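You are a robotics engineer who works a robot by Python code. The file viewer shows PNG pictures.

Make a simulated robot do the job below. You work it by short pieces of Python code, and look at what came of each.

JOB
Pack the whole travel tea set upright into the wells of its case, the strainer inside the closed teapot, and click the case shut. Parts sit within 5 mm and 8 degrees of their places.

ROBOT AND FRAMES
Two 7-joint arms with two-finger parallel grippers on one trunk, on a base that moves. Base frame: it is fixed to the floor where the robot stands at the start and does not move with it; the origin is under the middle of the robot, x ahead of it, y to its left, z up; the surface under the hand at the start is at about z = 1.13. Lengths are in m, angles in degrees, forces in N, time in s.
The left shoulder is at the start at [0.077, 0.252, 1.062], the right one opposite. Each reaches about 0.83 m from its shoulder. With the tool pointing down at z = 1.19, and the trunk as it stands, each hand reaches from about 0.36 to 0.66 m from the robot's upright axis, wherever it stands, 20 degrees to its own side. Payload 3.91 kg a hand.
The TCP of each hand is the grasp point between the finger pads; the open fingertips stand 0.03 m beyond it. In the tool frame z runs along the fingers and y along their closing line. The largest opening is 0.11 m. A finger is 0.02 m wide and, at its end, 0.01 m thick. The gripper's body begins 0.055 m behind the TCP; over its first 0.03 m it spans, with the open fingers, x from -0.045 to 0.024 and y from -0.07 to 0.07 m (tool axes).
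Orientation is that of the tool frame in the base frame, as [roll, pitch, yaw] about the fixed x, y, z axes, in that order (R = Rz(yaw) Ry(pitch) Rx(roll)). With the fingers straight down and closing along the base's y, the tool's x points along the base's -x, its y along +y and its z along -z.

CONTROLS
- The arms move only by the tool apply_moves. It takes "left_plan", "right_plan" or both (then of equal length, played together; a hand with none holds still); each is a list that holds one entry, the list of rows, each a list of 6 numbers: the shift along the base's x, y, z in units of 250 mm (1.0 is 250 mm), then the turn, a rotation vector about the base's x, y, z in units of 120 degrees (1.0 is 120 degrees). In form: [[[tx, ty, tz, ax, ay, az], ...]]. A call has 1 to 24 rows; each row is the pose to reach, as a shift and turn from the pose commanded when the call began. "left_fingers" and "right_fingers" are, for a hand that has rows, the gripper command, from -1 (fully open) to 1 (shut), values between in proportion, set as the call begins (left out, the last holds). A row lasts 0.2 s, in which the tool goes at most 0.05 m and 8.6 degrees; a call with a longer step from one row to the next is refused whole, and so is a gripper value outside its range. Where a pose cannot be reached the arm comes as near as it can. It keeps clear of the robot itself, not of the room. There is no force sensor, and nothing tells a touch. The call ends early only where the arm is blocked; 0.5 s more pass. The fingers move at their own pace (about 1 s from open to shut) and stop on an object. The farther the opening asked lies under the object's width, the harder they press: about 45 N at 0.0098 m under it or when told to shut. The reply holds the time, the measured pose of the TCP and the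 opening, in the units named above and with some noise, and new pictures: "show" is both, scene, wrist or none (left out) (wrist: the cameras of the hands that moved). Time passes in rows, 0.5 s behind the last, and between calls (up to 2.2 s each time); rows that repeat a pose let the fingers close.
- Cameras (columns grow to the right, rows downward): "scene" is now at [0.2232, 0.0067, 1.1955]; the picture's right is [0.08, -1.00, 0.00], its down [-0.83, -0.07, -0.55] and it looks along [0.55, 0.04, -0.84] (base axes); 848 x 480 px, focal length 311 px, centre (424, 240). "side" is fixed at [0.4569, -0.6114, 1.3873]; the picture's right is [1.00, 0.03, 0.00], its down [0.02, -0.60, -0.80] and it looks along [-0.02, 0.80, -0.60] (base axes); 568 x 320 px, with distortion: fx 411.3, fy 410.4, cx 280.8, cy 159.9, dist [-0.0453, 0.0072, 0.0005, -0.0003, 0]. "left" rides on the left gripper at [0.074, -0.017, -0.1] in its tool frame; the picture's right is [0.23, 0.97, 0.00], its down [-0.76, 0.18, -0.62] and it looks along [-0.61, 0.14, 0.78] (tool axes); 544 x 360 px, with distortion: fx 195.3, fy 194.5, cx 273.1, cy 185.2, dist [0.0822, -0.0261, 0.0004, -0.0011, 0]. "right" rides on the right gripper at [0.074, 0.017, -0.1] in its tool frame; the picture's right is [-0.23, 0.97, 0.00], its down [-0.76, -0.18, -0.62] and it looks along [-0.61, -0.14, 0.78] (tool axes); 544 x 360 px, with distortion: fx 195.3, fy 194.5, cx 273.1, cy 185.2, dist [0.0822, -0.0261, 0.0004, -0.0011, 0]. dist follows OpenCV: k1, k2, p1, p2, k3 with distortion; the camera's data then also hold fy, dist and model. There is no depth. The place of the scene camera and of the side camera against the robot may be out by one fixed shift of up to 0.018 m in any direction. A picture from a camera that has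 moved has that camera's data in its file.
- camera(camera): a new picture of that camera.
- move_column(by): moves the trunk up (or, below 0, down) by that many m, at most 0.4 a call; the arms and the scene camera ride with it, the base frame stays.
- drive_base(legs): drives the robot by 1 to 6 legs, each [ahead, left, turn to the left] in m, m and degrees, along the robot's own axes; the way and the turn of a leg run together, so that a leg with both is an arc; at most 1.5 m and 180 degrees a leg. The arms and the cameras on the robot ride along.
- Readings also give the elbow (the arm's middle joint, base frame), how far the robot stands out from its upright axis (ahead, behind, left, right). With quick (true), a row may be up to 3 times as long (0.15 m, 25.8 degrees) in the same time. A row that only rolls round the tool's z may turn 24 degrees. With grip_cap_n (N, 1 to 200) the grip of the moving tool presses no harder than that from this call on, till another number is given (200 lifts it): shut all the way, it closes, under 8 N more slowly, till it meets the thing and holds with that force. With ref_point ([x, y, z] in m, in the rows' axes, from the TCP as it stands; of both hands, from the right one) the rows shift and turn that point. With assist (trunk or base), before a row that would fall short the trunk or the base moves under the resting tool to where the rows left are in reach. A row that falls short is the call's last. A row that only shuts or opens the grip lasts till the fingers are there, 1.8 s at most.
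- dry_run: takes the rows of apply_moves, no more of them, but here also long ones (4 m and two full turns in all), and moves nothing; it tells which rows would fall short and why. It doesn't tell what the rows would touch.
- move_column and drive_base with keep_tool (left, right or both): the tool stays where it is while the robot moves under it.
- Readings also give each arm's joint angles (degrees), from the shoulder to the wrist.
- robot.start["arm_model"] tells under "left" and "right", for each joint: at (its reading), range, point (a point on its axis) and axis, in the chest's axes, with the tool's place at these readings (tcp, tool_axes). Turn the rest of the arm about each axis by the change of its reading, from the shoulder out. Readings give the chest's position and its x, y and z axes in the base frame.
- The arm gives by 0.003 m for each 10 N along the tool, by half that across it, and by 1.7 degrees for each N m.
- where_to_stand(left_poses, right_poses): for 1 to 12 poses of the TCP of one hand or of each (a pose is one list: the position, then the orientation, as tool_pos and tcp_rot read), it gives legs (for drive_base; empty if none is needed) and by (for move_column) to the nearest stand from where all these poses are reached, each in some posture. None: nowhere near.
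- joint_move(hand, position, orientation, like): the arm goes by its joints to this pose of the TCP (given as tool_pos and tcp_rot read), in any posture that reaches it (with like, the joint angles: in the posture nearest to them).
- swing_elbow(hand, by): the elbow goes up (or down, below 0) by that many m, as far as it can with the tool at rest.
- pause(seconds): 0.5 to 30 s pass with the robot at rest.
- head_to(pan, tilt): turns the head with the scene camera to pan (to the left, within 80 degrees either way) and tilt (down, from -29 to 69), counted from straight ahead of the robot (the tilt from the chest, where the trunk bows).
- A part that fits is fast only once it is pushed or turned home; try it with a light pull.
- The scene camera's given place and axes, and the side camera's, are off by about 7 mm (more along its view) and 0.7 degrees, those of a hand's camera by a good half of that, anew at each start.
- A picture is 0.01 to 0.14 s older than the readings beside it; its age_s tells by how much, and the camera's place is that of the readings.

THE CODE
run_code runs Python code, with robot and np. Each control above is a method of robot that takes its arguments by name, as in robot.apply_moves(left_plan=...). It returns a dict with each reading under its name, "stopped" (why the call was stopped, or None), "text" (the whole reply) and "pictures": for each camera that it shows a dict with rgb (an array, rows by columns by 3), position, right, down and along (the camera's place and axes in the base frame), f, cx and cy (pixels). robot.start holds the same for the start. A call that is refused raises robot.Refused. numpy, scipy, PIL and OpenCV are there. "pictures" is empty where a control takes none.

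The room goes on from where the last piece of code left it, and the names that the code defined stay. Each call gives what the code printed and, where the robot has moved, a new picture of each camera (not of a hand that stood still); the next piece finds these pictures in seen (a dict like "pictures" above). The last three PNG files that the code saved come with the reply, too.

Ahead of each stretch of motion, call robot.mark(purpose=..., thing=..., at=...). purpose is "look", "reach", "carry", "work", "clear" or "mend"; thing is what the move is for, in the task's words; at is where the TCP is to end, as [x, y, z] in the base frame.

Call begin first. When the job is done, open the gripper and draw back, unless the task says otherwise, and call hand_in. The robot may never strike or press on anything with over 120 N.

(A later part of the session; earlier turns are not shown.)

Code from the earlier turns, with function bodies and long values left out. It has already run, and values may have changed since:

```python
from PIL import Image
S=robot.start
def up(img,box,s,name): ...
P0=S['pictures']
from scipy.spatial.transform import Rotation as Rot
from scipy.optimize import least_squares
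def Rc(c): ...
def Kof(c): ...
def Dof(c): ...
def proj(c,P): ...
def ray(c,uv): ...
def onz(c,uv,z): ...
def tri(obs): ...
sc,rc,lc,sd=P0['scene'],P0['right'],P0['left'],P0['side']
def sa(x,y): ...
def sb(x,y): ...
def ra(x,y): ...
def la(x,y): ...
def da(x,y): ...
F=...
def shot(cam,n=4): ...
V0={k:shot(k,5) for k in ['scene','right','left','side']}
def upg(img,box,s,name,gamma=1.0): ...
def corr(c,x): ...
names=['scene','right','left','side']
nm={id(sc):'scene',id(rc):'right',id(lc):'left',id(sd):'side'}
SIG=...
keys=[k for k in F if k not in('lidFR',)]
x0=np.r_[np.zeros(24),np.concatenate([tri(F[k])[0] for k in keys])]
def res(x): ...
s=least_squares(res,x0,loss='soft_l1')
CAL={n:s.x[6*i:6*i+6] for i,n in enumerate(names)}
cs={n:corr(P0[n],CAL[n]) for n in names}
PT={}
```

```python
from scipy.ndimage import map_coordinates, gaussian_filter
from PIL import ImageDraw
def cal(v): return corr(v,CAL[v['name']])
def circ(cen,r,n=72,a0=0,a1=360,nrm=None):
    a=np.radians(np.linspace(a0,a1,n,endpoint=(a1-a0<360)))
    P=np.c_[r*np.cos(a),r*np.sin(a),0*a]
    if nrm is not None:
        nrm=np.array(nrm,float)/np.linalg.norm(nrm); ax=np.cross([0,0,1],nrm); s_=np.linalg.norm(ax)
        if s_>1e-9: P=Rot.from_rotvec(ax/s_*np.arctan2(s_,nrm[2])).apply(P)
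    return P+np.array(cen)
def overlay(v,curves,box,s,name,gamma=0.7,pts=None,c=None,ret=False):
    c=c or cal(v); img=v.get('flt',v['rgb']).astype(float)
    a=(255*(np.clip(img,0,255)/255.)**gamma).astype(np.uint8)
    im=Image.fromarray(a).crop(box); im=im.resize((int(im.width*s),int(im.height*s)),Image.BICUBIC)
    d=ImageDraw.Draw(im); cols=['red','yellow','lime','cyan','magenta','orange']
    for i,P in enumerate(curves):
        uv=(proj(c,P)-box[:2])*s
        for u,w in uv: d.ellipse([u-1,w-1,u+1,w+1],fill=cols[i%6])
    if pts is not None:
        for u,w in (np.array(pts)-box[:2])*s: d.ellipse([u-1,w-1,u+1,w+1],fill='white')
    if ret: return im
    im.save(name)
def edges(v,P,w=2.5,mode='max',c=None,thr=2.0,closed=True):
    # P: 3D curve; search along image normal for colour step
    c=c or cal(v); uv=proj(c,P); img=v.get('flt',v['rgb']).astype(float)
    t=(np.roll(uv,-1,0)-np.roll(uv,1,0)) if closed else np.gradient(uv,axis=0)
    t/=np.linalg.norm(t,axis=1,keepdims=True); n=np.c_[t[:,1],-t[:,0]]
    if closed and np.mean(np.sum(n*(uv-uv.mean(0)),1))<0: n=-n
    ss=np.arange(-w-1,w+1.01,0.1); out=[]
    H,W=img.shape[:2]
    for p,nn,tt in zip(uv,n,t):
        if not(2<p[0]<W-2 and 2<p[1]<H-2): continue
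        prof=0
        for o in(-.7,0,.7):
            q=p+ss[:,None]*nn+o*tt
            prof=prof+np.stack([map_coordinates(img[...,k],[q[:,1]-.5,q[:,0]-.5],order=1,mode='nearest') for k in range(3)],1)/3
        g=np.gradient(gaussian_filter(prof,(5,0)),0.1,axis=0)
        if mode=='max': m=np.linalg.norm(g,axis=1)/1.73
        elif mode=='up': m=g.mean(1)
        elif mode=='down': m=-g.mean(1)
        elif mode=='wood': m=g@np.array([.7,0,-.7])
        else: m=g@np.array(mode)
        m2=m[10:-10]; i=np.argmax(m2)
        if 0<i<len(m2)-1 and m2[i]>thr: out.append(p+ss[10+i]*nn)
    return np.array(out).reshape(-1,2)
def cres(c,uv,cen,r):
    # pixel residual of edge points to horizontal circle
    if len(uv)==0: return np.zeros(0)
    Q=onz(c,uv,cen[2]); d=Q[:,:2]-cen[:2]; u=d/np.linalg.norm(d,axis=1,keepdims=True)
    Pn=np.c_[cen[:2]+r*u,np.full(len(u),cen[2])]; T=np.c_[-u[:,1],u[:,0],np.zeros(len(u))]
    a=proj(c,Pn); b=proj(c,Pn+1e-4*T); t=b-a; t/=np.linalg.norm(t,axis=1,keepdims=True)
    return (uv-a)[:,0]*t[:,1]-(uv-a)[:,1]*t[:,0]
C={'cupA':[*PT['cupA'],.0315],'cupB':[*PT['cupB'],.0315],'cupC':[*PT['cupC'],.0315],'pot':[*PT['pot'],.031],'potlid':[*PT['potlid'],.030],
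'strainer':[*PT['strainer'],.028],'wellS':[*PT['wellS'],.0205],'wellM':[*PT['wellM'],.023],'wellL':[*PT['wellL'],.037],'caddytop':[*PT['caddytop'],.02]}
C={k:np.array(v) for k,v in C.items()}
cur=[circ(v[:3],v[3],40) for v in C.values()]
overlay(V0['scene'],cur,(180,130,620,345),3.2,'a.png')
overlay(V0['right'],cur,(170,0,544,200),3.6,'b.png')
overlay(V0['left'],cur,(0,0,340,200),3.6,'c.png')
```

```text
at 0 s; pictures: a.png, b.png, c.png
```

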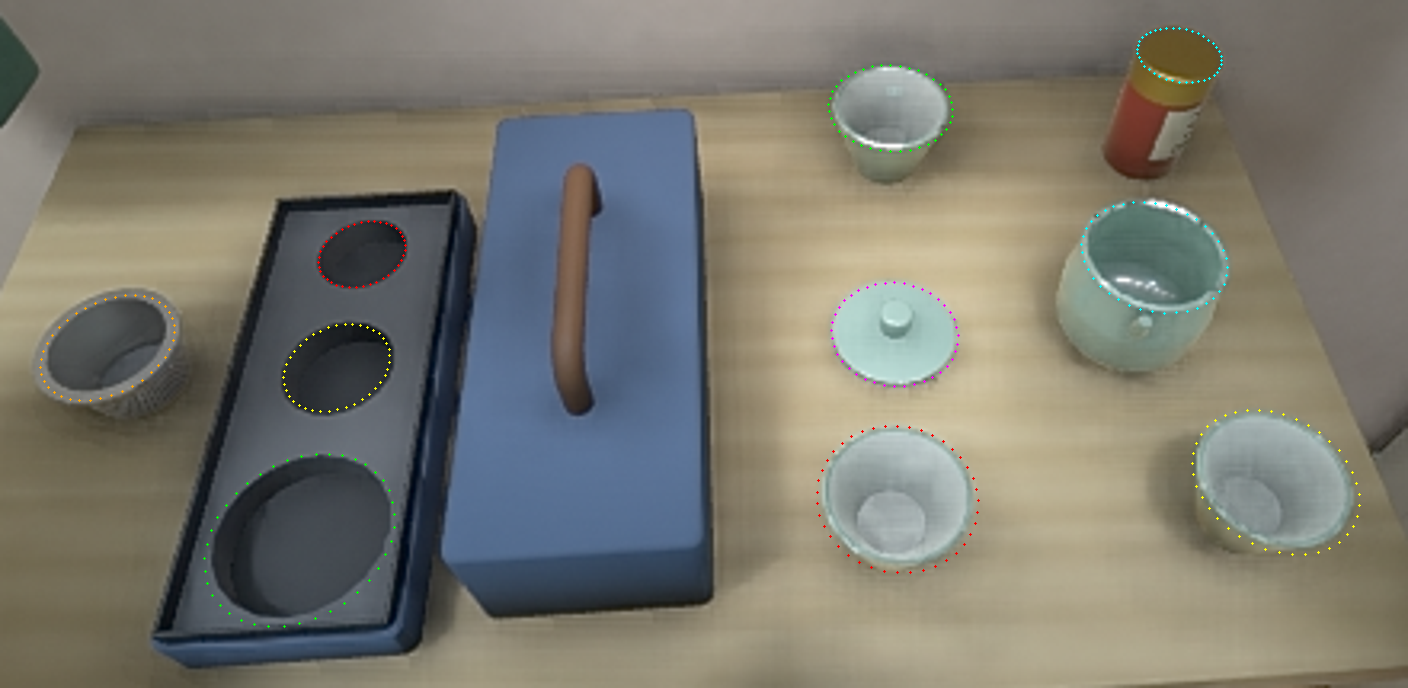

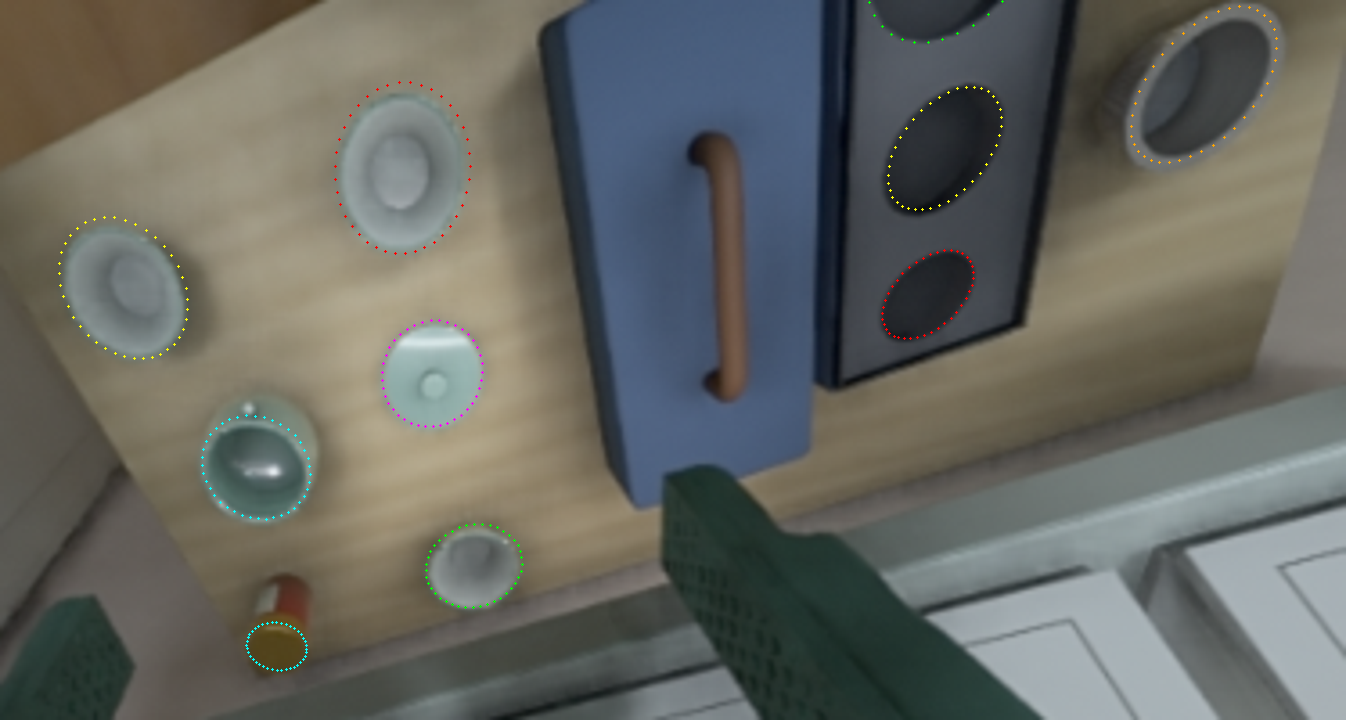

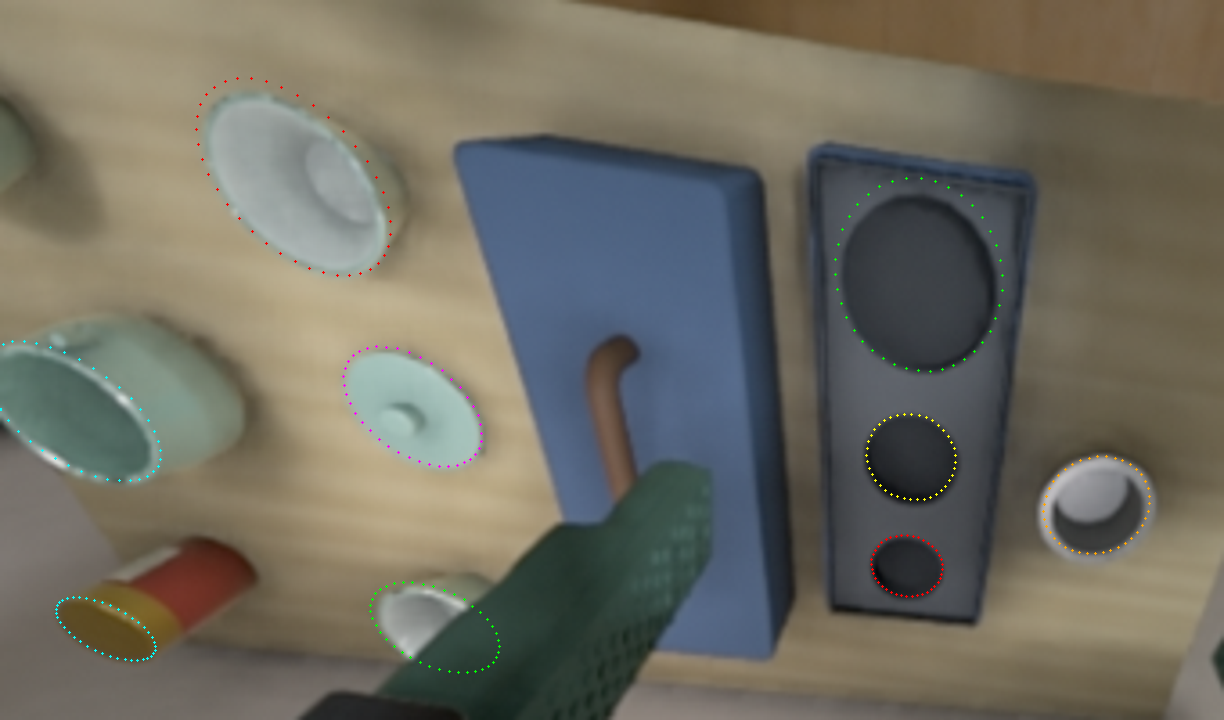

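```python
for k in ['cupA','cupB','cupC']: C[k][3]=.030
C['wellL'][3]=.035; C['wellL'][0]+=.001; C['strainer'][3]=.0305; C['potlid'][3]=.0295
C['strin']=np.r_[C['strainer'][:3],.0245]
MODE={'cupA':'wood','cupB':'wood','cupC':'wood','potlid':'wood','wellS':'up','wellM':'up','wellL':'up','strin':'up','strainer':'max','pot':'max','caddytop':'max'}
USE=[('scene',k) for k in ['cupA','cupB','cupC','potlid','wellS','wellM','wellL','strin','strainer','caddytop']]+\
    [('right',k) for k in ['cupA','cupB','cupC','potlid','wellS','wellM','wellL','strin','strainer']]+\
    [('left',k) for k in ['cupA','potlid','wellS','wellM','wellL','strin','strainer','caddytop']]+\
    [('side',k) for k in ['cupA','cupB','potlid','strin','caddytop']]
ck=[k for k in C if k!='pot']
pk=['knob','tabNL','tabFL','baseFL','pot']
for it in range(3):
    E={(n,k):edges(V0[n],circ(C[k][:3],C[k][3],48),w=2 if it==0 else 1.3,mode=MODE[k]) for n,k in USE}
    def res(x):
        cs={n:corr(P0[n],x[6*i:6*i+6]) for i,n in enumerate(names)}
        r=[x[6*i:6*i+6]/SIG[n] for i,n in enumerate(names)]
        cc={k:x[24+4*j:28+4*j] for j,k in enumerate(ck)}
        for (n,k),uv in E.items(): r.append(cres(cs[n],uv,cc[k][:3],cc[k][3])/0.8)
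        o=24+4*len(ck)
        for j,k in enumerate(pk):
            for c,uv in F[k]: r.append((proj(cs[nm[id(c)]],x[o+3*j:o+3*j+3])[0]-uv)/0.7)
        r.append(np.array([cc['wellS'][2]-cc['wellM'][2],cc['wellL'][2]-cc['wellM'][2],cc['cupA'][2]-cc['cupB'][2],cc['cupA'][2]-cc['cupC'][2]])/.0007)
        r.append((cc['strin'][:3]-cc['strainer'][:3])/.0007)
        return np.concatenate(r)
    x0=np.r_[np.concatenate([CAL[n] for n in names]),np.concatenate([C[k] for k in ck]),np.concatenate([PT[k] for k in pk])]
    s=least_squares(res,x0,loss='soft_l1',x_scale=0.001,max_nfev=25)
    CAL={n:s.x[6*i:6*i+6] for i,n in enumerate(names)}
    for j,k in enumerate(ck): C[k]=s.x[24+4*j:28+4*j]
    for j,k in enumerate(pk): PT[k]=s.x[24+4*len(ck)+3*j:][:3]
for n in names: print(n,np.degrees(CAL[n][:3]),CAL[n][3:]*1000)
for k in ck: print(k,C[k],[(n,len(E[n,k]),round(float(np.median(np.abs(cres(cal(V0[n]),E[n,k],C[k][:3],C[k][3])))),2)) for n in names if (n,k) in E])
for k in pk: print(k,PT[k])
cs={n:cal(V0[n]) for n in names}
# shelf
print('side shelf corner top, bottom', [onz(cs['side'],da(*p),z) for p,z in [((636,570),1.13),((636,617),1.11)]])
upg(V0['side']['flt'],(270,0,568,270),4.5,'a.png',0.7)
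upg(V0['scene']['flt'],(0,0,848,100),1.8,'b.png',0.7)
upg(V0['left']['flt'],(0,180,544,360),2.8,'c.png',0.7)
```

```text
scene [0.0526 0.0765 1.0238] [11.8413  3.5863 -4.9131]
right [ 0.2942 -0.2828  0.1606] [ 1.016  -2.2913  3.8811]
left [ 0.0138  0.1411 -0.5451] [ 0.0364  2.2643 -3.1151]
side [ 0.1689 -0.1927 -0.1479] [ 0.8995  1.6609 -2.4123]
cupA [ 0.3892 -0.0373  0.8417  0.0298] [('scene', 48, 0.1), ('right', 48, 0.1), ('left', 48, 0.12), ('side', 44, 0.1)]
cupB [ 0.405  -0.1851  0.8418  0.0299] [('scene', 48, 0.09), ('right', 48, 0.1), ('side', 48, 0.09)]
cupC [ 0.6059 -0.0342  0.8418  0.0304] [('scene', 48, 0.19), ('right', 48, 0.1)]
potlid [ 0.4897 -0.0387  0.8078  0.0298] [('scene', 48, 0.1), ('right', 48, 0.1), ('left', 48, 0.2), ('side', 48, 0.15)]
strainer [0.4447 0.3117 0.8341 0.0307] [('scene', 48, 0.08), ('right', 36, 0.14), ('left', 35, 0.08)]
wellS [0.5091 0.2188 0.8247 0.021 ] [('scene', 48, 0.1), ('right', 48, 0.09), ('left', 48, 0.1)]
wellM [0.4442 0.2104 0.8247 0.0246] [('scene', 48, 0.09), ('right', 48, 0.09), ('left', 48, 0.1)]
wellL [0.3655 0.2004 0.8246 0.0348] [('scene', 48, 0.1), ('right', 13, 0.1), ('left', 48, 0.09)]
caddytop [ 0.6186 -0.1724  0.8721  0.0193] [('scene', 46, 0.21), ('left', 48, 0.2), ('side', 41, 0.41)]
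strin [0.4448 0.3118 0.8341 0.0248] [('scene', 48, 0.09), ('right', 48, 0.07), ('left', 48, 0.09), ('side', 48, 0.12)]
knob [ 0.4895 -0.0386  0.8218]
tabNL [0.2668 0.3772 0.8022]
tabFL [0.6088 0.4241 0.8012]
baseFL [0.5339 0.2669 0.8315]
pot [ 0.5021 -0.148   0.8569]
side shelf corner top, bottom [array([[ 0.499 , -0.3733,  1.13  ]]), array([[ 0.5011, -0.3687,  1.11  ]])]
at 0 s; pictures: a.png, b.png, c.png
```

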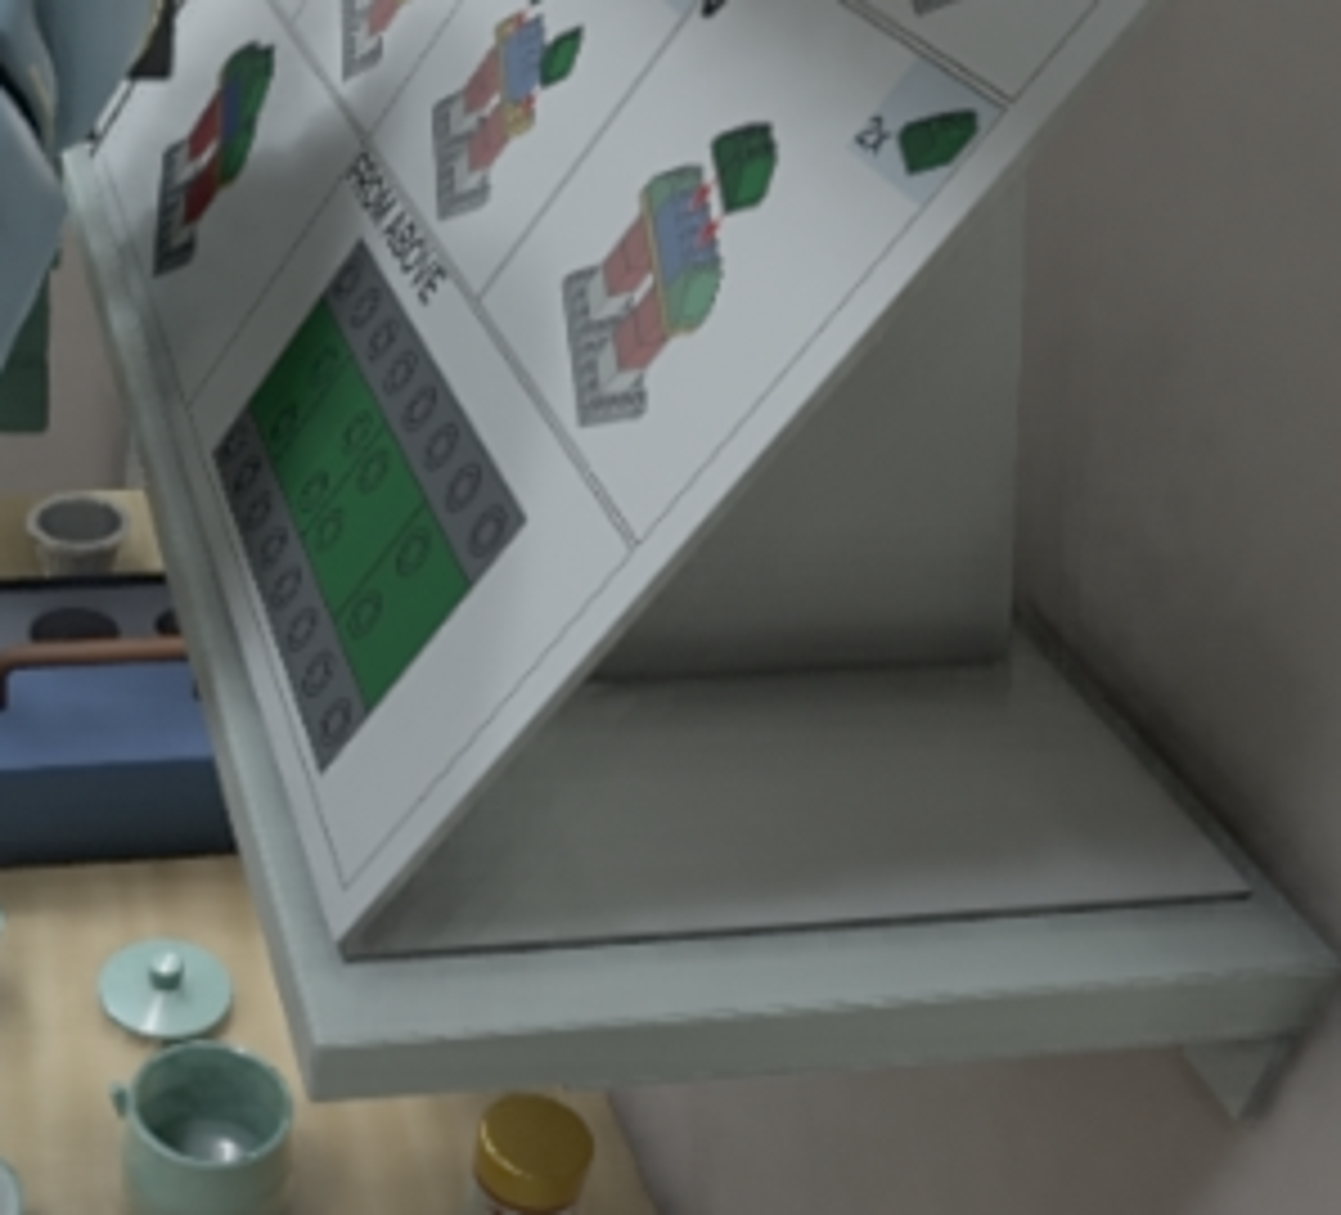

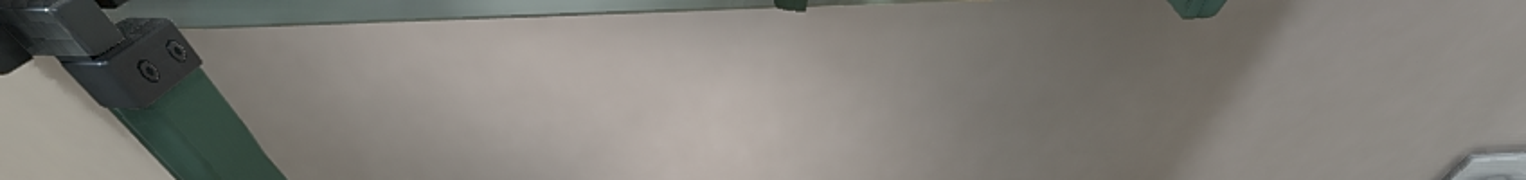

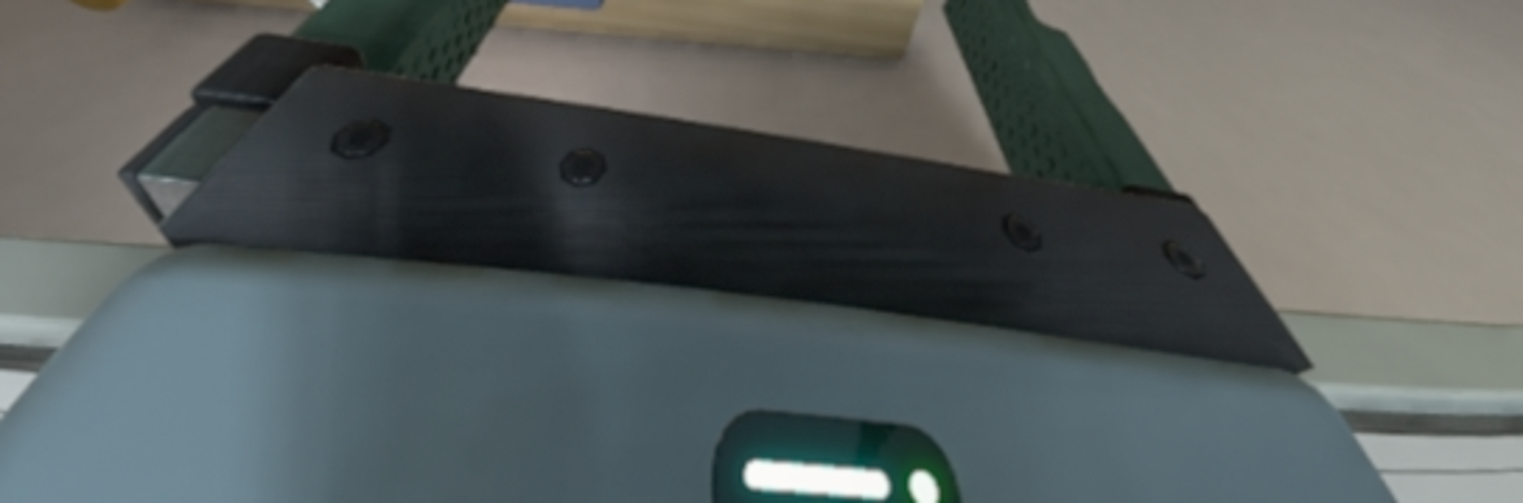

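```python
cs={n:cal(V0[n]) for n in names}
def ds(x,y): return (270+x/4.5,y/4.5)
# shelf lower front edge observations
low=[('scene',(250/1.8,26/1.8)),('scene',(700/1.8,11/1.8)),('right',(600/2.8,100+290/2.8)),('right',(1450/2.8,100+38/2.8)),('right',(900/2.8,100+201/2.8)),
     ('left',(100/2.8,180+243/2.8)),('left',(1450/2.8,180+322/2.8)),('side',ds(308,1100)),('side',ds(235,850)),('side',ds(160,560))]
top=[('left',(40/2.8,180+316/2.8)),('left',(1450/2.8,180+390/2.8)),('side',ds(312,1042)),('side',ds(66,155)),('right',(1480/2.8,100+80/2.8))]
def lres(x,obs):
    r=[]
    p=np.array([x[0],0,x[1]]); u=np.array([-np.sin(x[2]),np.cos(x[2]),0])
    for n,uv in obs:
        d=ray(cs[n],uv)[0]; nn=np.cross(u,p-cs[n]['position']); nn/=np.linalg.norm(nn); r.append(d@nn*cs[n]['f'])
    return np.array(r)
for o in(low,top):
    s=least_squares(lres,[.45,1.11,.13],args=(o,)); print(s.x[:2],np.degrees(s.x[2]),s.fun.round(1))
zt=0.8015
print('table',onz(cs['scene'],[(111.5,372),(203.8,169.5),sb(1056,975),sb(705,160)],zt))
print('side table',onz(cs['side'],[da(1000,852),da(160,800),da(167,440)],zt))
print('shelf back',onz(cs['side'],[ds(1338,962),ds(1015,610)],1.128))
upg(V0['scene']['flt'],(305,155,415,335),6.5,'a.png',0.6)
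upg(V0['scene']['flt'],(495,130,615,315),6.5,'b.png',0.8)
upg(V0['side']['flt'],(230,185,410,300),7.5,'c.png',0.7)
```

```text
[0.4508 1.1162] 7.354111328774955 [-0.2  0.3 -0.2  0.1 -0.1  0.  -0.2 -0.5  0.7  0. ]
[0.4528 1.1304] 7.108256280636523 [ 0.1 -0.2 -0.  -0.   0.1]
table [[ 0.2674  0.3778  0.8015]
 [ 0.6088  0.423   0.8015]
 [ 0.3489 -0.2598  0.8015]
 [ 0.6805 -0.2188  0.8015]]
side table [[ 0.6881 -0.2176  0.8015]
 [ 0.3425 -0.2029  0.8015]
 [ 0.3129  0.0183  0.8015]]
shelf back [[ 0.7097 -0.3431  1.128 ]
 [ 0.6924 -0.2153  1.128 ]]
at 0 s; pictures: a.png, b.png, c.png
```

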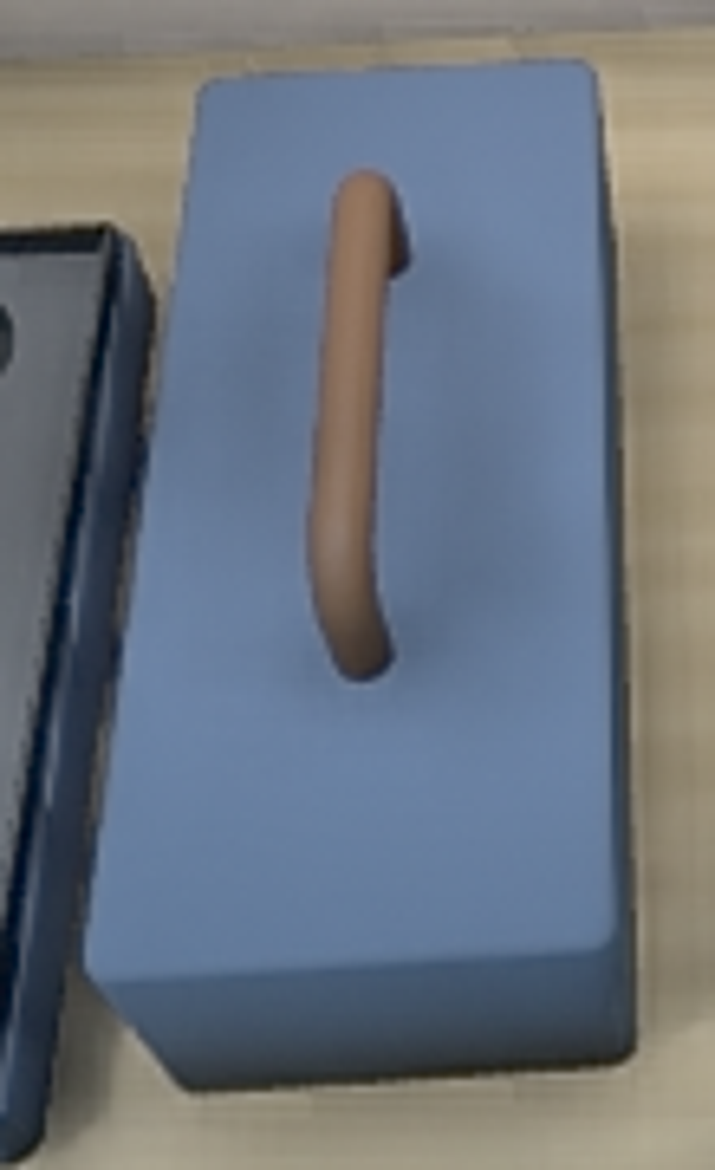

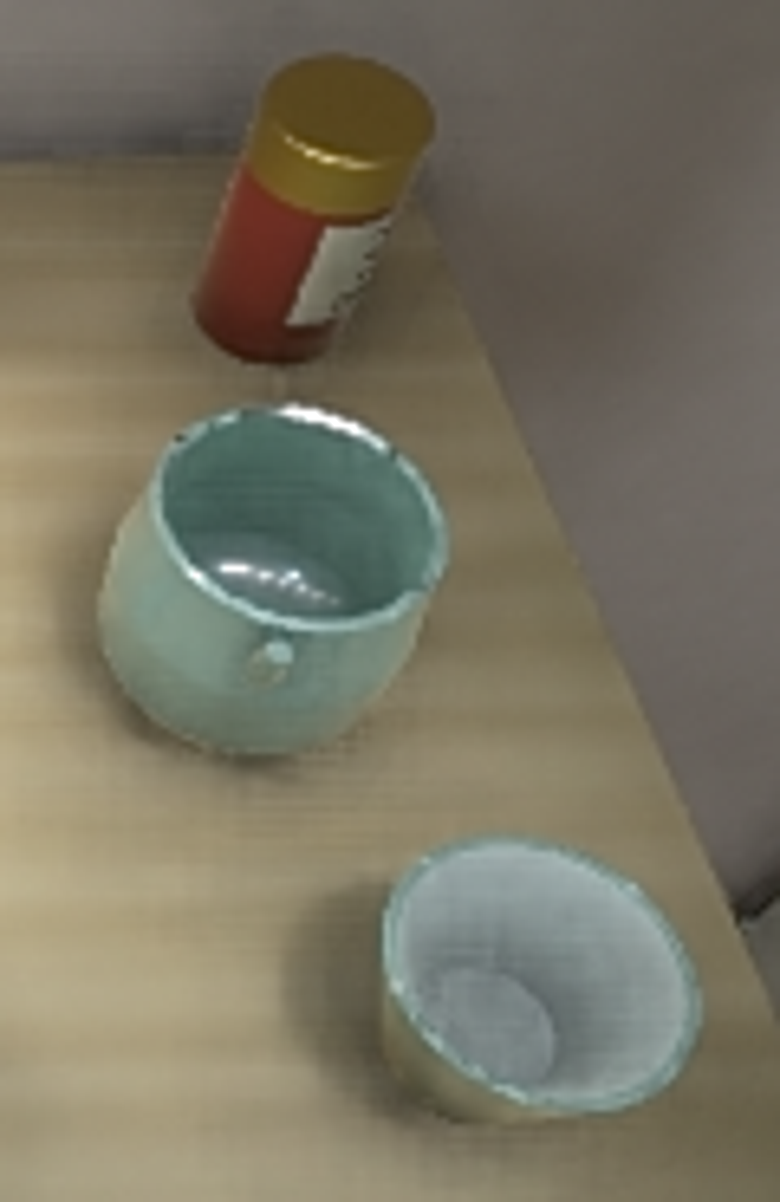

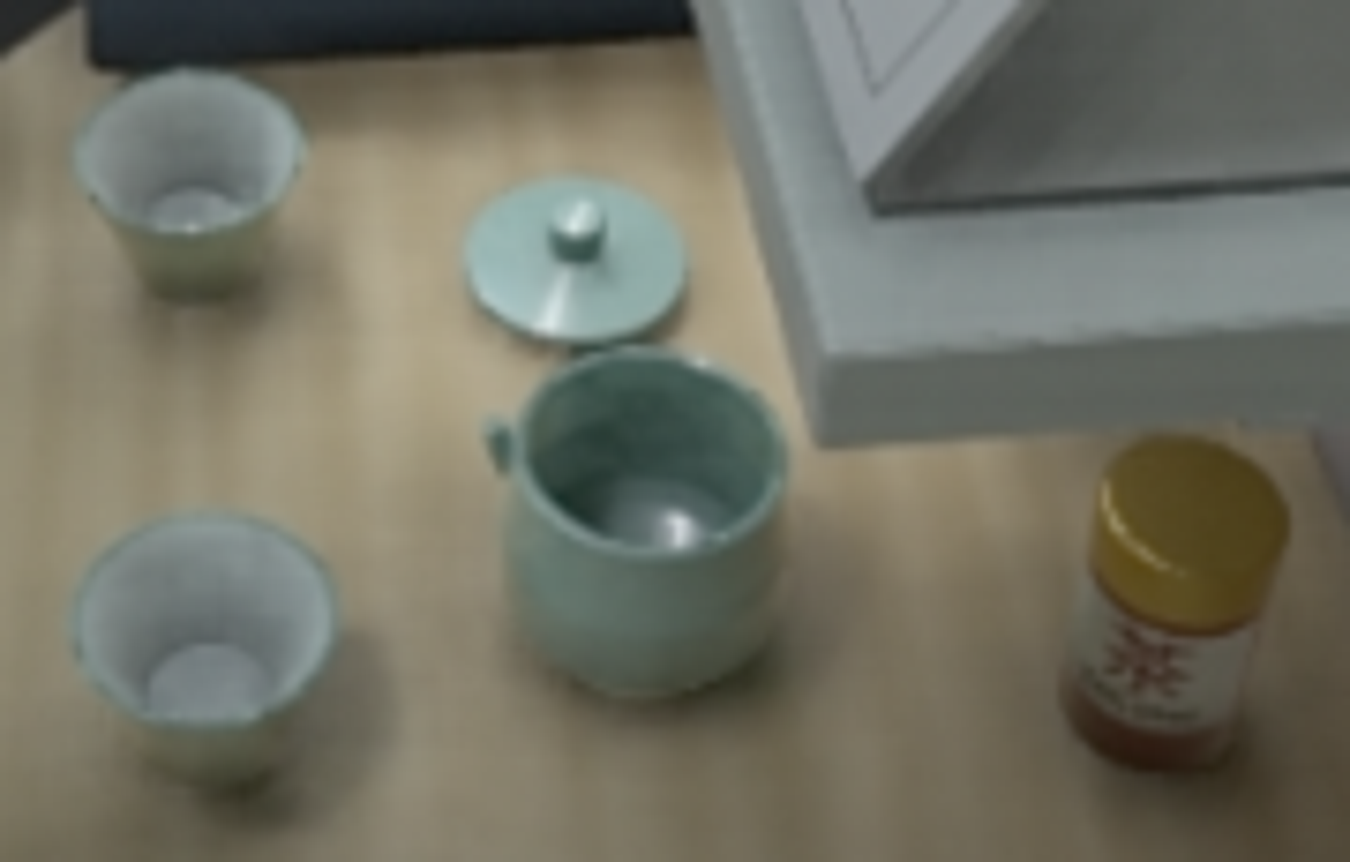

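```python
TH=np.radians(7.3); U=np.array([np.cos(TH),np.sin(TH),0]); Vv=np.array([-np.sin(TH),np.cos(TH),0]); Z=np.array([0,0,1.])
def W(u,v,z): return u*U+v*Vv+z*Z
def uvz(p): p=np.array(p); return np.stack([p@U,p@Vv,p@Z],-1)
def Rtool(tilt,az=0):
    # tilt: fingers point forward by tilt from straight down; az: relative to the table's depth axis
    R0=np.diag([-1.,1,-1])
    return Rot.from_euler('z',np.degrees(TH)+az,degrees=True).as_matrix()@Rot.from_euler('y',-tilt,degrees=True).as_matrix()@R0
def rpy(R): return Rot.from_matrix(R).as_euler('xyz',degrees=True)
def Rof(e): return Rot.from_euler('xyz',e,degrees=True).as_matrix()
AM=S['arm_model']
def fk(h,q,st):
    m=AM[h]; R=np.eye(3); t=np.zeros(3); pts=[]; axs=[]
    for i in range(7):
        p=np.array(m['point'][i]); a=np.array(m['axis'][i]); a=a/np.linalg.norm(a)
        pts.append(R@p+t); axs.append(R@a)
        Ri=Rot.from_rotvec(a*np.radians(q[i]-m['at'][i])).as_matrix()
        t=R@(p-Ri@p)+t; R=R@Ri
    CA=np.array(st['chest axes']).T; cp=np.array(st['chest position'])
    tcp=CA@(R@np.array(m['tcp'])+t)+cp
    return tcp,CA@R@np.array(m['tool_axes']).T,np.array(pts)@CA.T+cp,np.array(axs)@CA.T
for h in('left','right'):
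    p,R,pts,ax=fk(h,S[h+'_joint angles'],S); print(h,p,rpy(R)); print(pts); print(np.linalg.norm(np.diff(pts,axis=0),axis=1))
def row(p0,R0,p,R): return [*((np.array(p)-p0)/.25),*(Rot.from_matrix(R@R0.T).as_rotvec()/np.radians(120))]
p0=np.array(S['right_tool_pos']); R0=Rof(S['right_tcp_rot'])
rows=[row(p0,R0,W(.36,-.2,1.05),Rtool(20)),row(p0,R0,W(.42,-.25,.95),Rtool(40)),row(p0,R0,W(.58,-.25,.87),Rtool(40)),row(p0,R0,W(.38,-.15,.95),Rtool(40)),row(p0,R0,W(.38,.15,.95),Rtool(40)),row(p0,R0,W(.52,.15,.88),Rtool(40))]
r=robot.dry_run(right_plan=[rows]); print(r)
print('floor corner',onz(cs['scene'],[(73,336),(33,410),(632,450)],0), uvz(onz(cs['scene'],[(73,336),(33,410),(632,450)],0)))
```

```text
left [0.3661 0.2303 1.0788] [-179.8919    0.0418 -179.9524]
[[0.0774 0.1815 1.0621]
 [0.0774 0.2515 1.0621]
 [0.1022 0.3246 1.1255]
 [0.1839 0.4796 1.2818]
 [0.2554 0.4065 1.2918]
 [0.3659 0.2307 1.2689]
 [0.366  0.2305 1.2139]]
[0.07   0.0999 0.2348 0.1027 0.2089 0.055 ]
right [ 0.4285 -0.0618  1.1515] [179.9856  -0.0943 179.9526]
[[ 0.0774 -0.1825  1.0621]
 [ 0.0774 -0.2525  1.0621]
 [ 0.1644 -0.2838  1.0997]
 [ 0.3715 -0.3303  1.2004]
 [ 0.4077 -0.2501  1.2535]
 [ 0.4288 -0.0618  1.3415]
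 [ 0.4287 -0.0618  1.2865]]
[0.07   0.0998 0.235  0.1028 0.2089 0.055 ]
{'stopped': None, 'text': "right hand would fall short: row 1, 2, 3, 4, 5, 6 (row 1: the arm would meet the robot's body; short by 0.111 m and 16.0 degrees; no clear posture reaches the last pose from here; it does with the base 0.071 m ahead and 0.071 to the left; it does with the tool turned by [9.0, -9.0, 7.0] degrees about the base axes; with assist the robot looks for a place from which the rows are in reach)", 'right hand would fall short': "row 1, 2, 3, 4, 5, 6 (row 1: the arm would meet the robot's body; short by 0.111 m and 16.0 degrees; no clear posture reaches the last pose from here; it does with the base 0.071 m ahead and 0.071 to the left; it does with the tool turned by [9.0, -9.0, 7.0] degrees about the base axes; with assist the robot looks for a place from which the rows are in reach)", 'pictures': {}}
floor corner [[ 0.4827  1.3848  0.    ]
 [ 0.232   1.3485  0.    ]
 [ 0.2468 -0.6559  0.    ]] [[ 0.6547  1.3122  0.    ]
 [ 0.4015  1.3081  0.    ]
 [ 0.1614 -0.682   0.    ]]
at 0 s; pictures: scene, side
```

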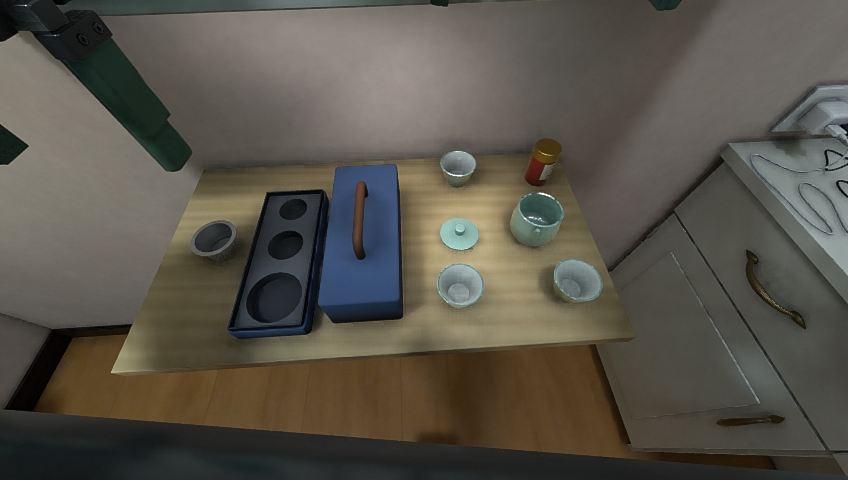

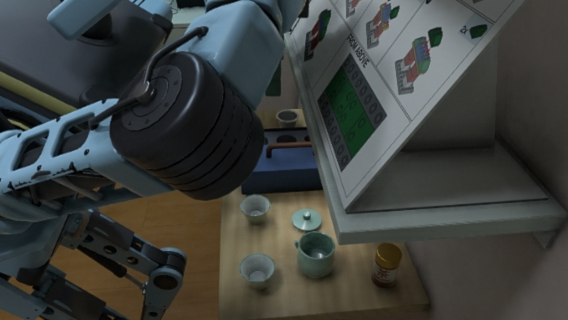

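```python
def tcp_for(pt,R,depth):  # pt lies 'depth' beyond the TCP along the fingers
    return np.array(pt)-R[:,2]*depth
def emul(p,R,st):  # pose as seen from a new stand (u,v,heading rel. table), expressed for the present stand
    b=W(st[0],st[1],0); Rb=Rot.from_euler('z',np.degrees(TH)+st[2],degrees=True).as_matrix()
    return Rb.T@(p-b)+np.array([-0.0028,0.0016,0]),Rb.T@R
def dry(h,poses,st=None,cur=None):
    cur=cur or S
    p0=np.array(cur[h+'_tool_pos']); R0=Rof(cur[h+'_tcp_rot'])
    rows=[row(p0,R0,*(emul(p,R,st) if st else (p,R))) for p,R in poses]
    return robot.dry_run(**{h+'_plan':[rows]})['text']
def G(u,v,z,t,az=0,d=0.022):
    R=Rtool(t,az); return tcp_for(W(u,v,z),R,d),R
seqR=[G(.42,-.22,1.0,20),G(.50,-.25,.92,35),G(.592,-.25,.855,35),G(.50,-.25,.94,35),G(.42,-.1,.96,35,5),G(.42,.1,.96,35,15),G(.533,.152,.91,35,15),G(.533,.152,.86,35,15),
      G(.42,.1,.95,30,10),G(.381,-.087,.90,20,0),G(.381,-.087,.838,20,0),G(.39,.0,.94,20,10),G(.467,.152,.85,20,15),G(.39,.0,.94,20,10),G(.378,-.235,.838,20,0),G(.45,-.11,.92,30),G(.597,-.11,.838,30),
      G(.479,-.21,.84,25),G(.39,0,.96,25,10),G(.388,.152,.845,25,15),G(.388,.152,.92,15,15)]
seqL=[G(.42,.25,.95,15),G(.481,.253,.83,20),G(.42,.2,.92,20),G(.388,.152,.86,20,-10),G(.4,.1,.96,35),G(.4665,.036,.89,40),G(.4665,.036,.99,40),G(.4665,.152,.99,40),G(.4665,.152,.91,40)]
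for st in [(-.06,.05,0),(-.10,.05,0),(-.14,.05,0),(-.14,0.0,0),(-.14,0.1,0)]:
    print(st); print(' R',dry('right',seqR,st)); print(' L',dry('left',seqL,st))
```

```text
(-0.06, 0.05, 0)
 R every row is in reach
 L left hand would fall short: row 5, 6, 7, 8 (row 5: joint 2 at its end (1 is at the shoulder); short by 0.084 m and 13.0 degrees; another posture of the arm reaches the last pose; with assist the robot looks for a place from which the rows are in reach)
(-0.1, 0.05, 0)
 R every row is in reach
 L left hand would fall short: row 5, 6, 7, 8, 9 (row 5: joint 2 at its end (1 is at the shoulder); short by 0.087 m and 14.0 degrees; another posture of the arm reaches the last pose; with assist the robot looks for a place from which the rows are in reach)
(-0.14, 0.05, 0)
 R every row is in reach
 L left hand would fall short: row 5, 6, 7, 8, 9 (row 5: joint 2 at its end (1 is at the shoulder); short by 0.103 m and 16.0 degrees; another posture of the arm reaches the last pose; with assist the robot looks for a place from which the rows are in reach)
(-0.14, 0.0, 0)
 R every row is in reach
 L left hand would fall short: row 5, 6, 7, 8 (row 5: joint 2 at its end (1 is at the shoulder); short by 0.006 m and 1.0 degrees; another posture of the arm reaches the last pose; with assist the robot looks for a place from which the rows are in reach)
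(-0.14, 0.1, 0)
 R every row is in reach
 L left hand would fall short: row 3, 4, 5, 6, 7, 8, 9 (row 3: joint 1, 2 at its end (1 is at the shoulder); short by 0.121 m and 0.0 degrees; another posture of the arm reaches the last pose; with assist the robot looks for a place from which the rows are in reach)
at 0 s; pictures: scene, side
```

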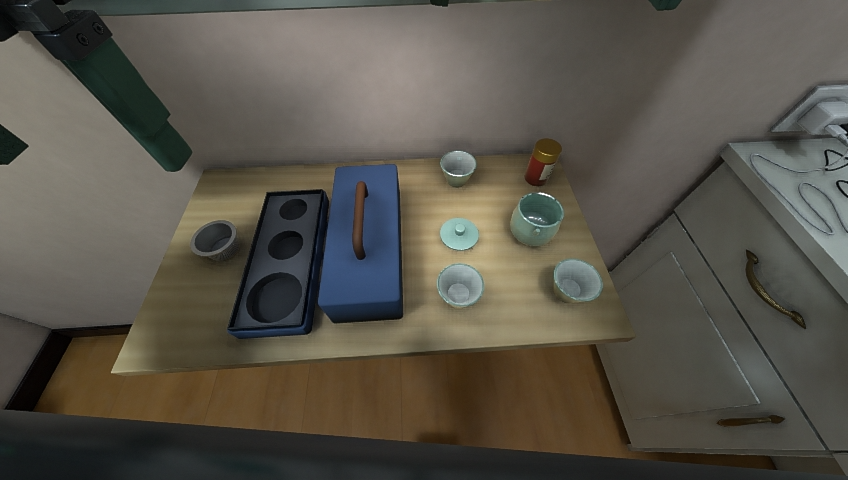

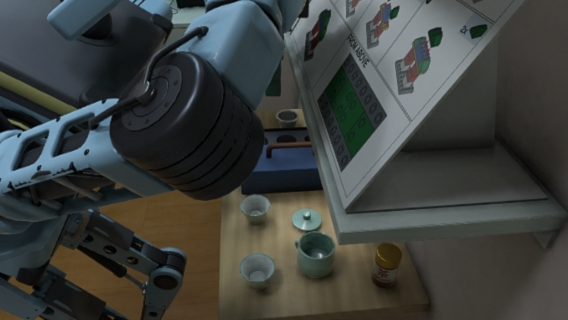

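```python
def seg(a,b,n=12): return np.linspace(a,b,n)
def finger_curves(p,R,w):
    out=[]
    for sg in(1,-1):
        y=sg*w/2
        L=np.r_[seg([-.01,y,-.055],[-.01,y,.03],30),seg([-.01,y,.03],[.01,y,.03]),seg([.01,y,.03],[.01,y,-.055],30),seg([.01,y,.03],[.01,y+sg*.01,.03],6),seg([.01,y+sg*.01,.03],[.01,y+sg*.01,0],10)]
        out.append(L@R.T+p)
    return out
for h,nme,box in(('right','a.png',(90,110,500,270)),('left','b.png',(60,110,470,270))):
    cur=finger_curves(np.array(S[h+'_tool_pos']),Rof(S[h+'_tcp_rot']),S[h+'_width'])
    overlay(V0[h],cur,box,3.8,nme,0.55)
zt=0.8015
def rect(cen,L,Wd,z,yaw,n=14):
    a=np.radians(yaw); e1=np.array([np.cos(a),np.sin(a),0]); e2=np.array([-np.sin(a),np.cos(a),0]); c=np.array([cen[0],cen[1],z])
    K=[c+sx*L/2*e1+sy*Wd/2*e2 for sx,sy in((1,1),(-1,1),(-1,-1),(1,-1))]
    return np.concatenate([seg(K[i],K[(i+1)%4],n*(2 if i%2==0 else 1)) for i in range(4)])
pc=PT['pot']
cur=[circ(pc,.0305,40),circ([pc[0],pc[1],zt+.025],.0335,40),circ([pc[0],pc[1],zt],.024,40),circ([*C['cupB'][:2],zt],.017,30),circ([*C['cupB'][:2],zt+.02],.0235,30),circ([*C['cupA'][:2],zt],.017,30),circ([*C['cupA'][:2],zt+.02],.0235,30),circ([*C['caddytop'][:2],zt],.019,30)]
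overlay(V0['side'],cur,(230,185,410,300),8,'c.png')
```

```text
at 0 s; pictures: a.png, b.png, c.png
```

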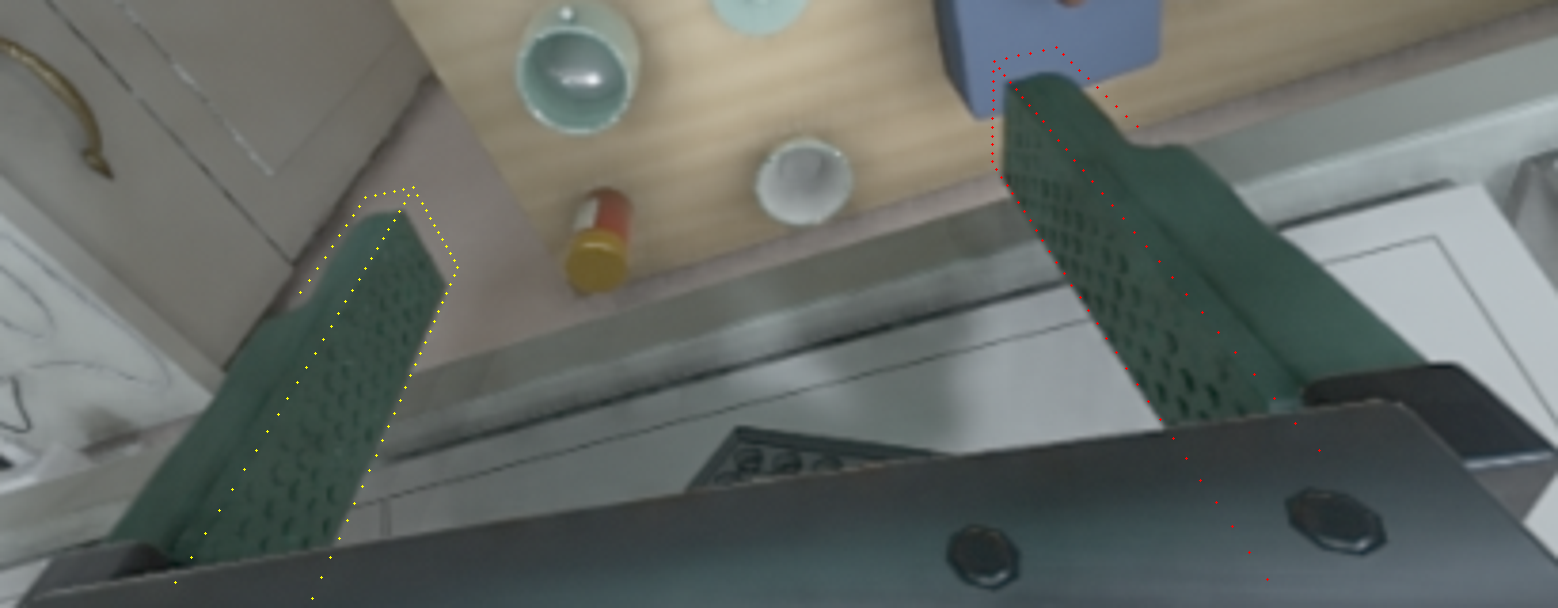

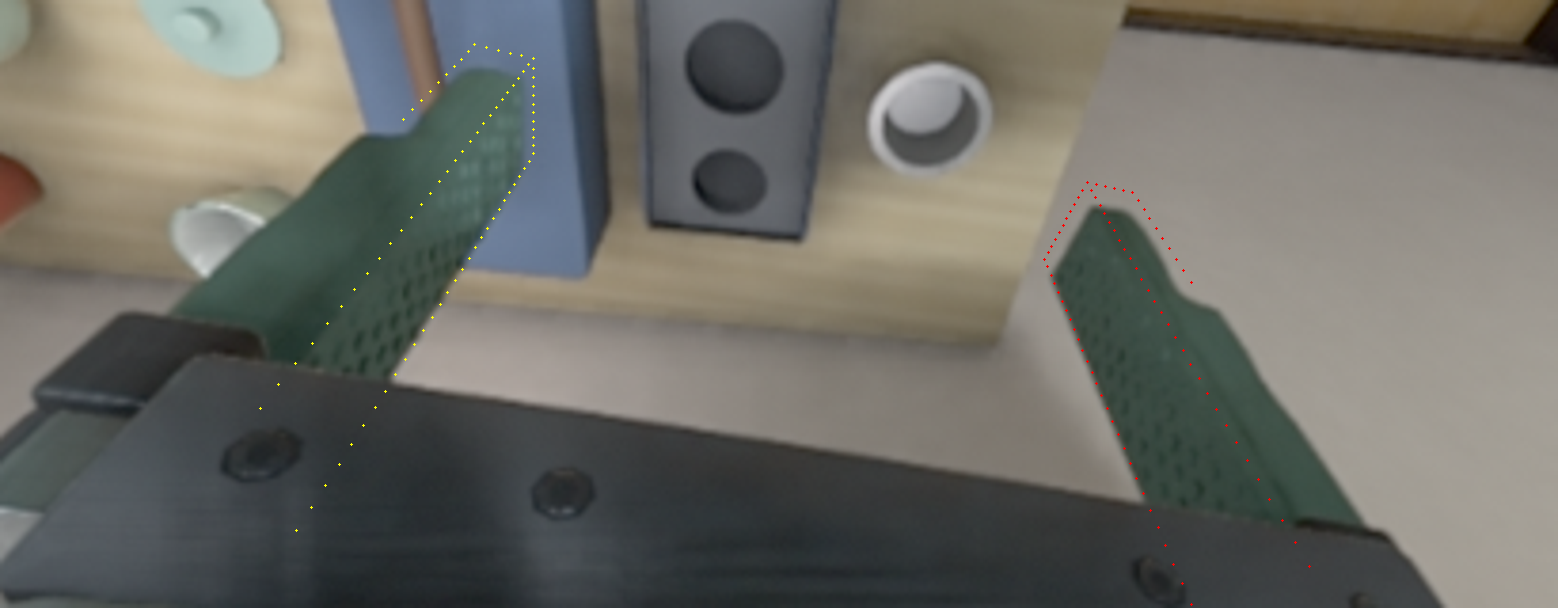

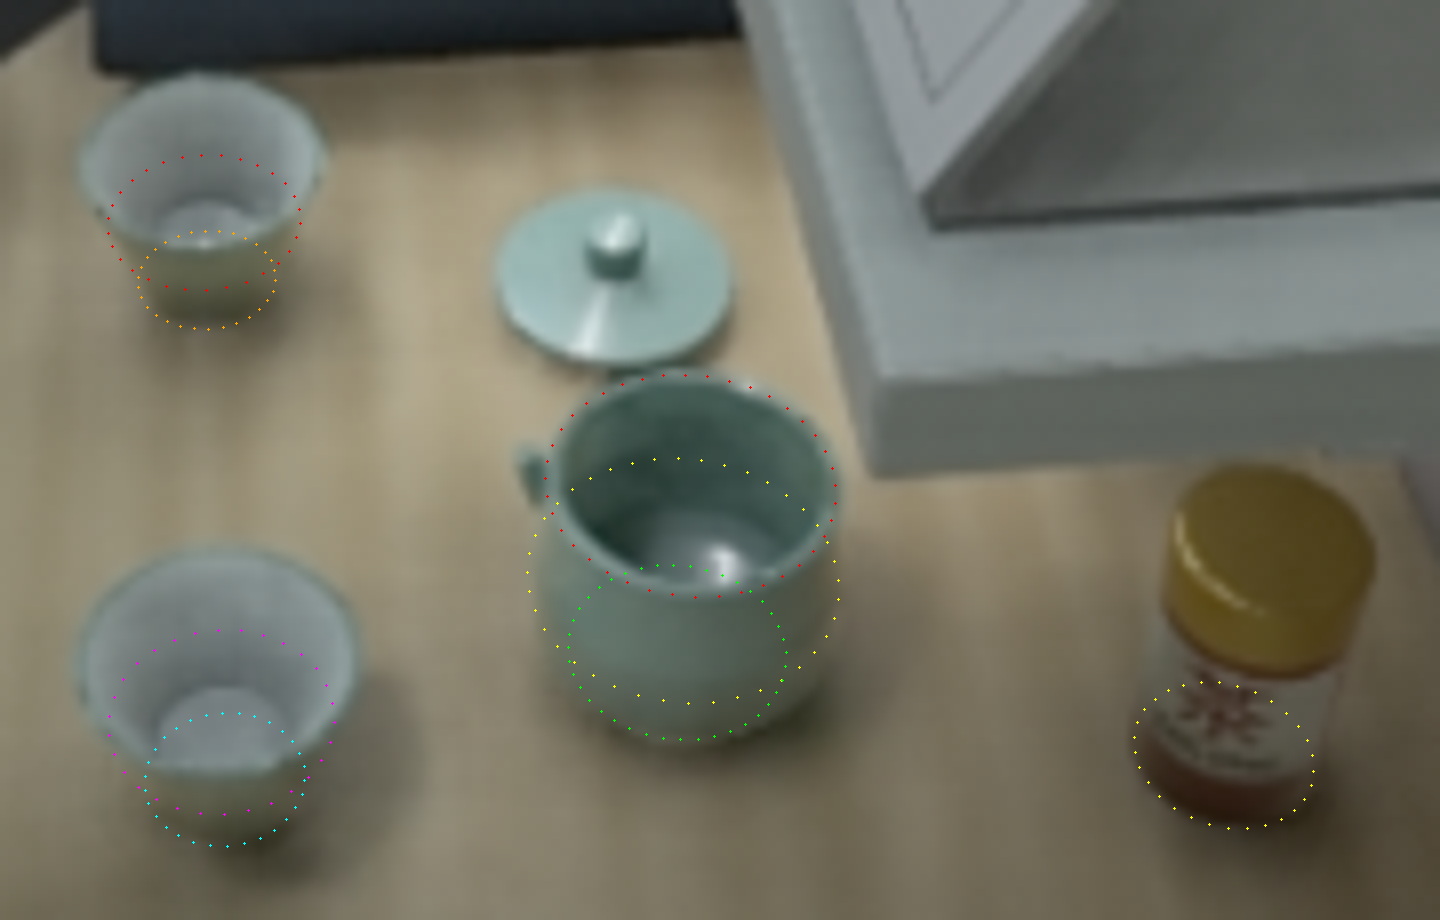

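```python
VIEWS=[]
for n in names: V0[n]['st']=S; V0[n]['ep']=0; VIEWS.append(V0[n])
tgt=W(-.10,.04,0)-np.array([-0.0028,0.0016,0]); a=Rot.from_euler('z',-3.65,degrees=True).apply(tgt)
robot.mark(purpose='reach',thing='tea caddy',at=[float(x) for x in G(.592,-.25,.85,38)[0]])
r=robot.drive_base(legs=[[float(a[0]),float(a[1]),7.3]]); ST=r; print(r['text'])
```

```text
t: 1.5
left_tool_pos: [0.2314, 0.3018, 1.0797]
left_tcp_rot: [-179.9, 0.1, -172.7]
left_width: 0.11
left_joint angles: [10.9, 132.9, 50.2, 123.7, 133.9, -83.6, 57.9]
left_elbow: [0.0191, 0.5245, 1.2793]
right_tool_pos: [0.3304, 0.0199, 1.1523]
right_tcp_rot: [180.0, 0.0, -172.7]
right_width: 0.1096
right_joint angles: [145.6, 18.3, -69.6, 92.1, -64.3, 114.9, -96.3]
right_elbow: [0.3096, -0.2554, 1.2005]
trunk travel left (down, up): [-0.325, 0.189]
robot x, y, heading: [-0.1029, 0.0218, 7.4]
stands out: [0.476, 0.312, 0.557, 0.401]
chest position: [-0.0417, 0.0311, 1.073]
chest axes: [[0.8392, 0.1084, -0.5329], [-0.1283, 0.9917, -0.0003], [0.5285, 0.0686, 0.8461]]
head pan, tilt: [4.6, 56.6]
at 2 s; pictures: scene, right, left, side
```

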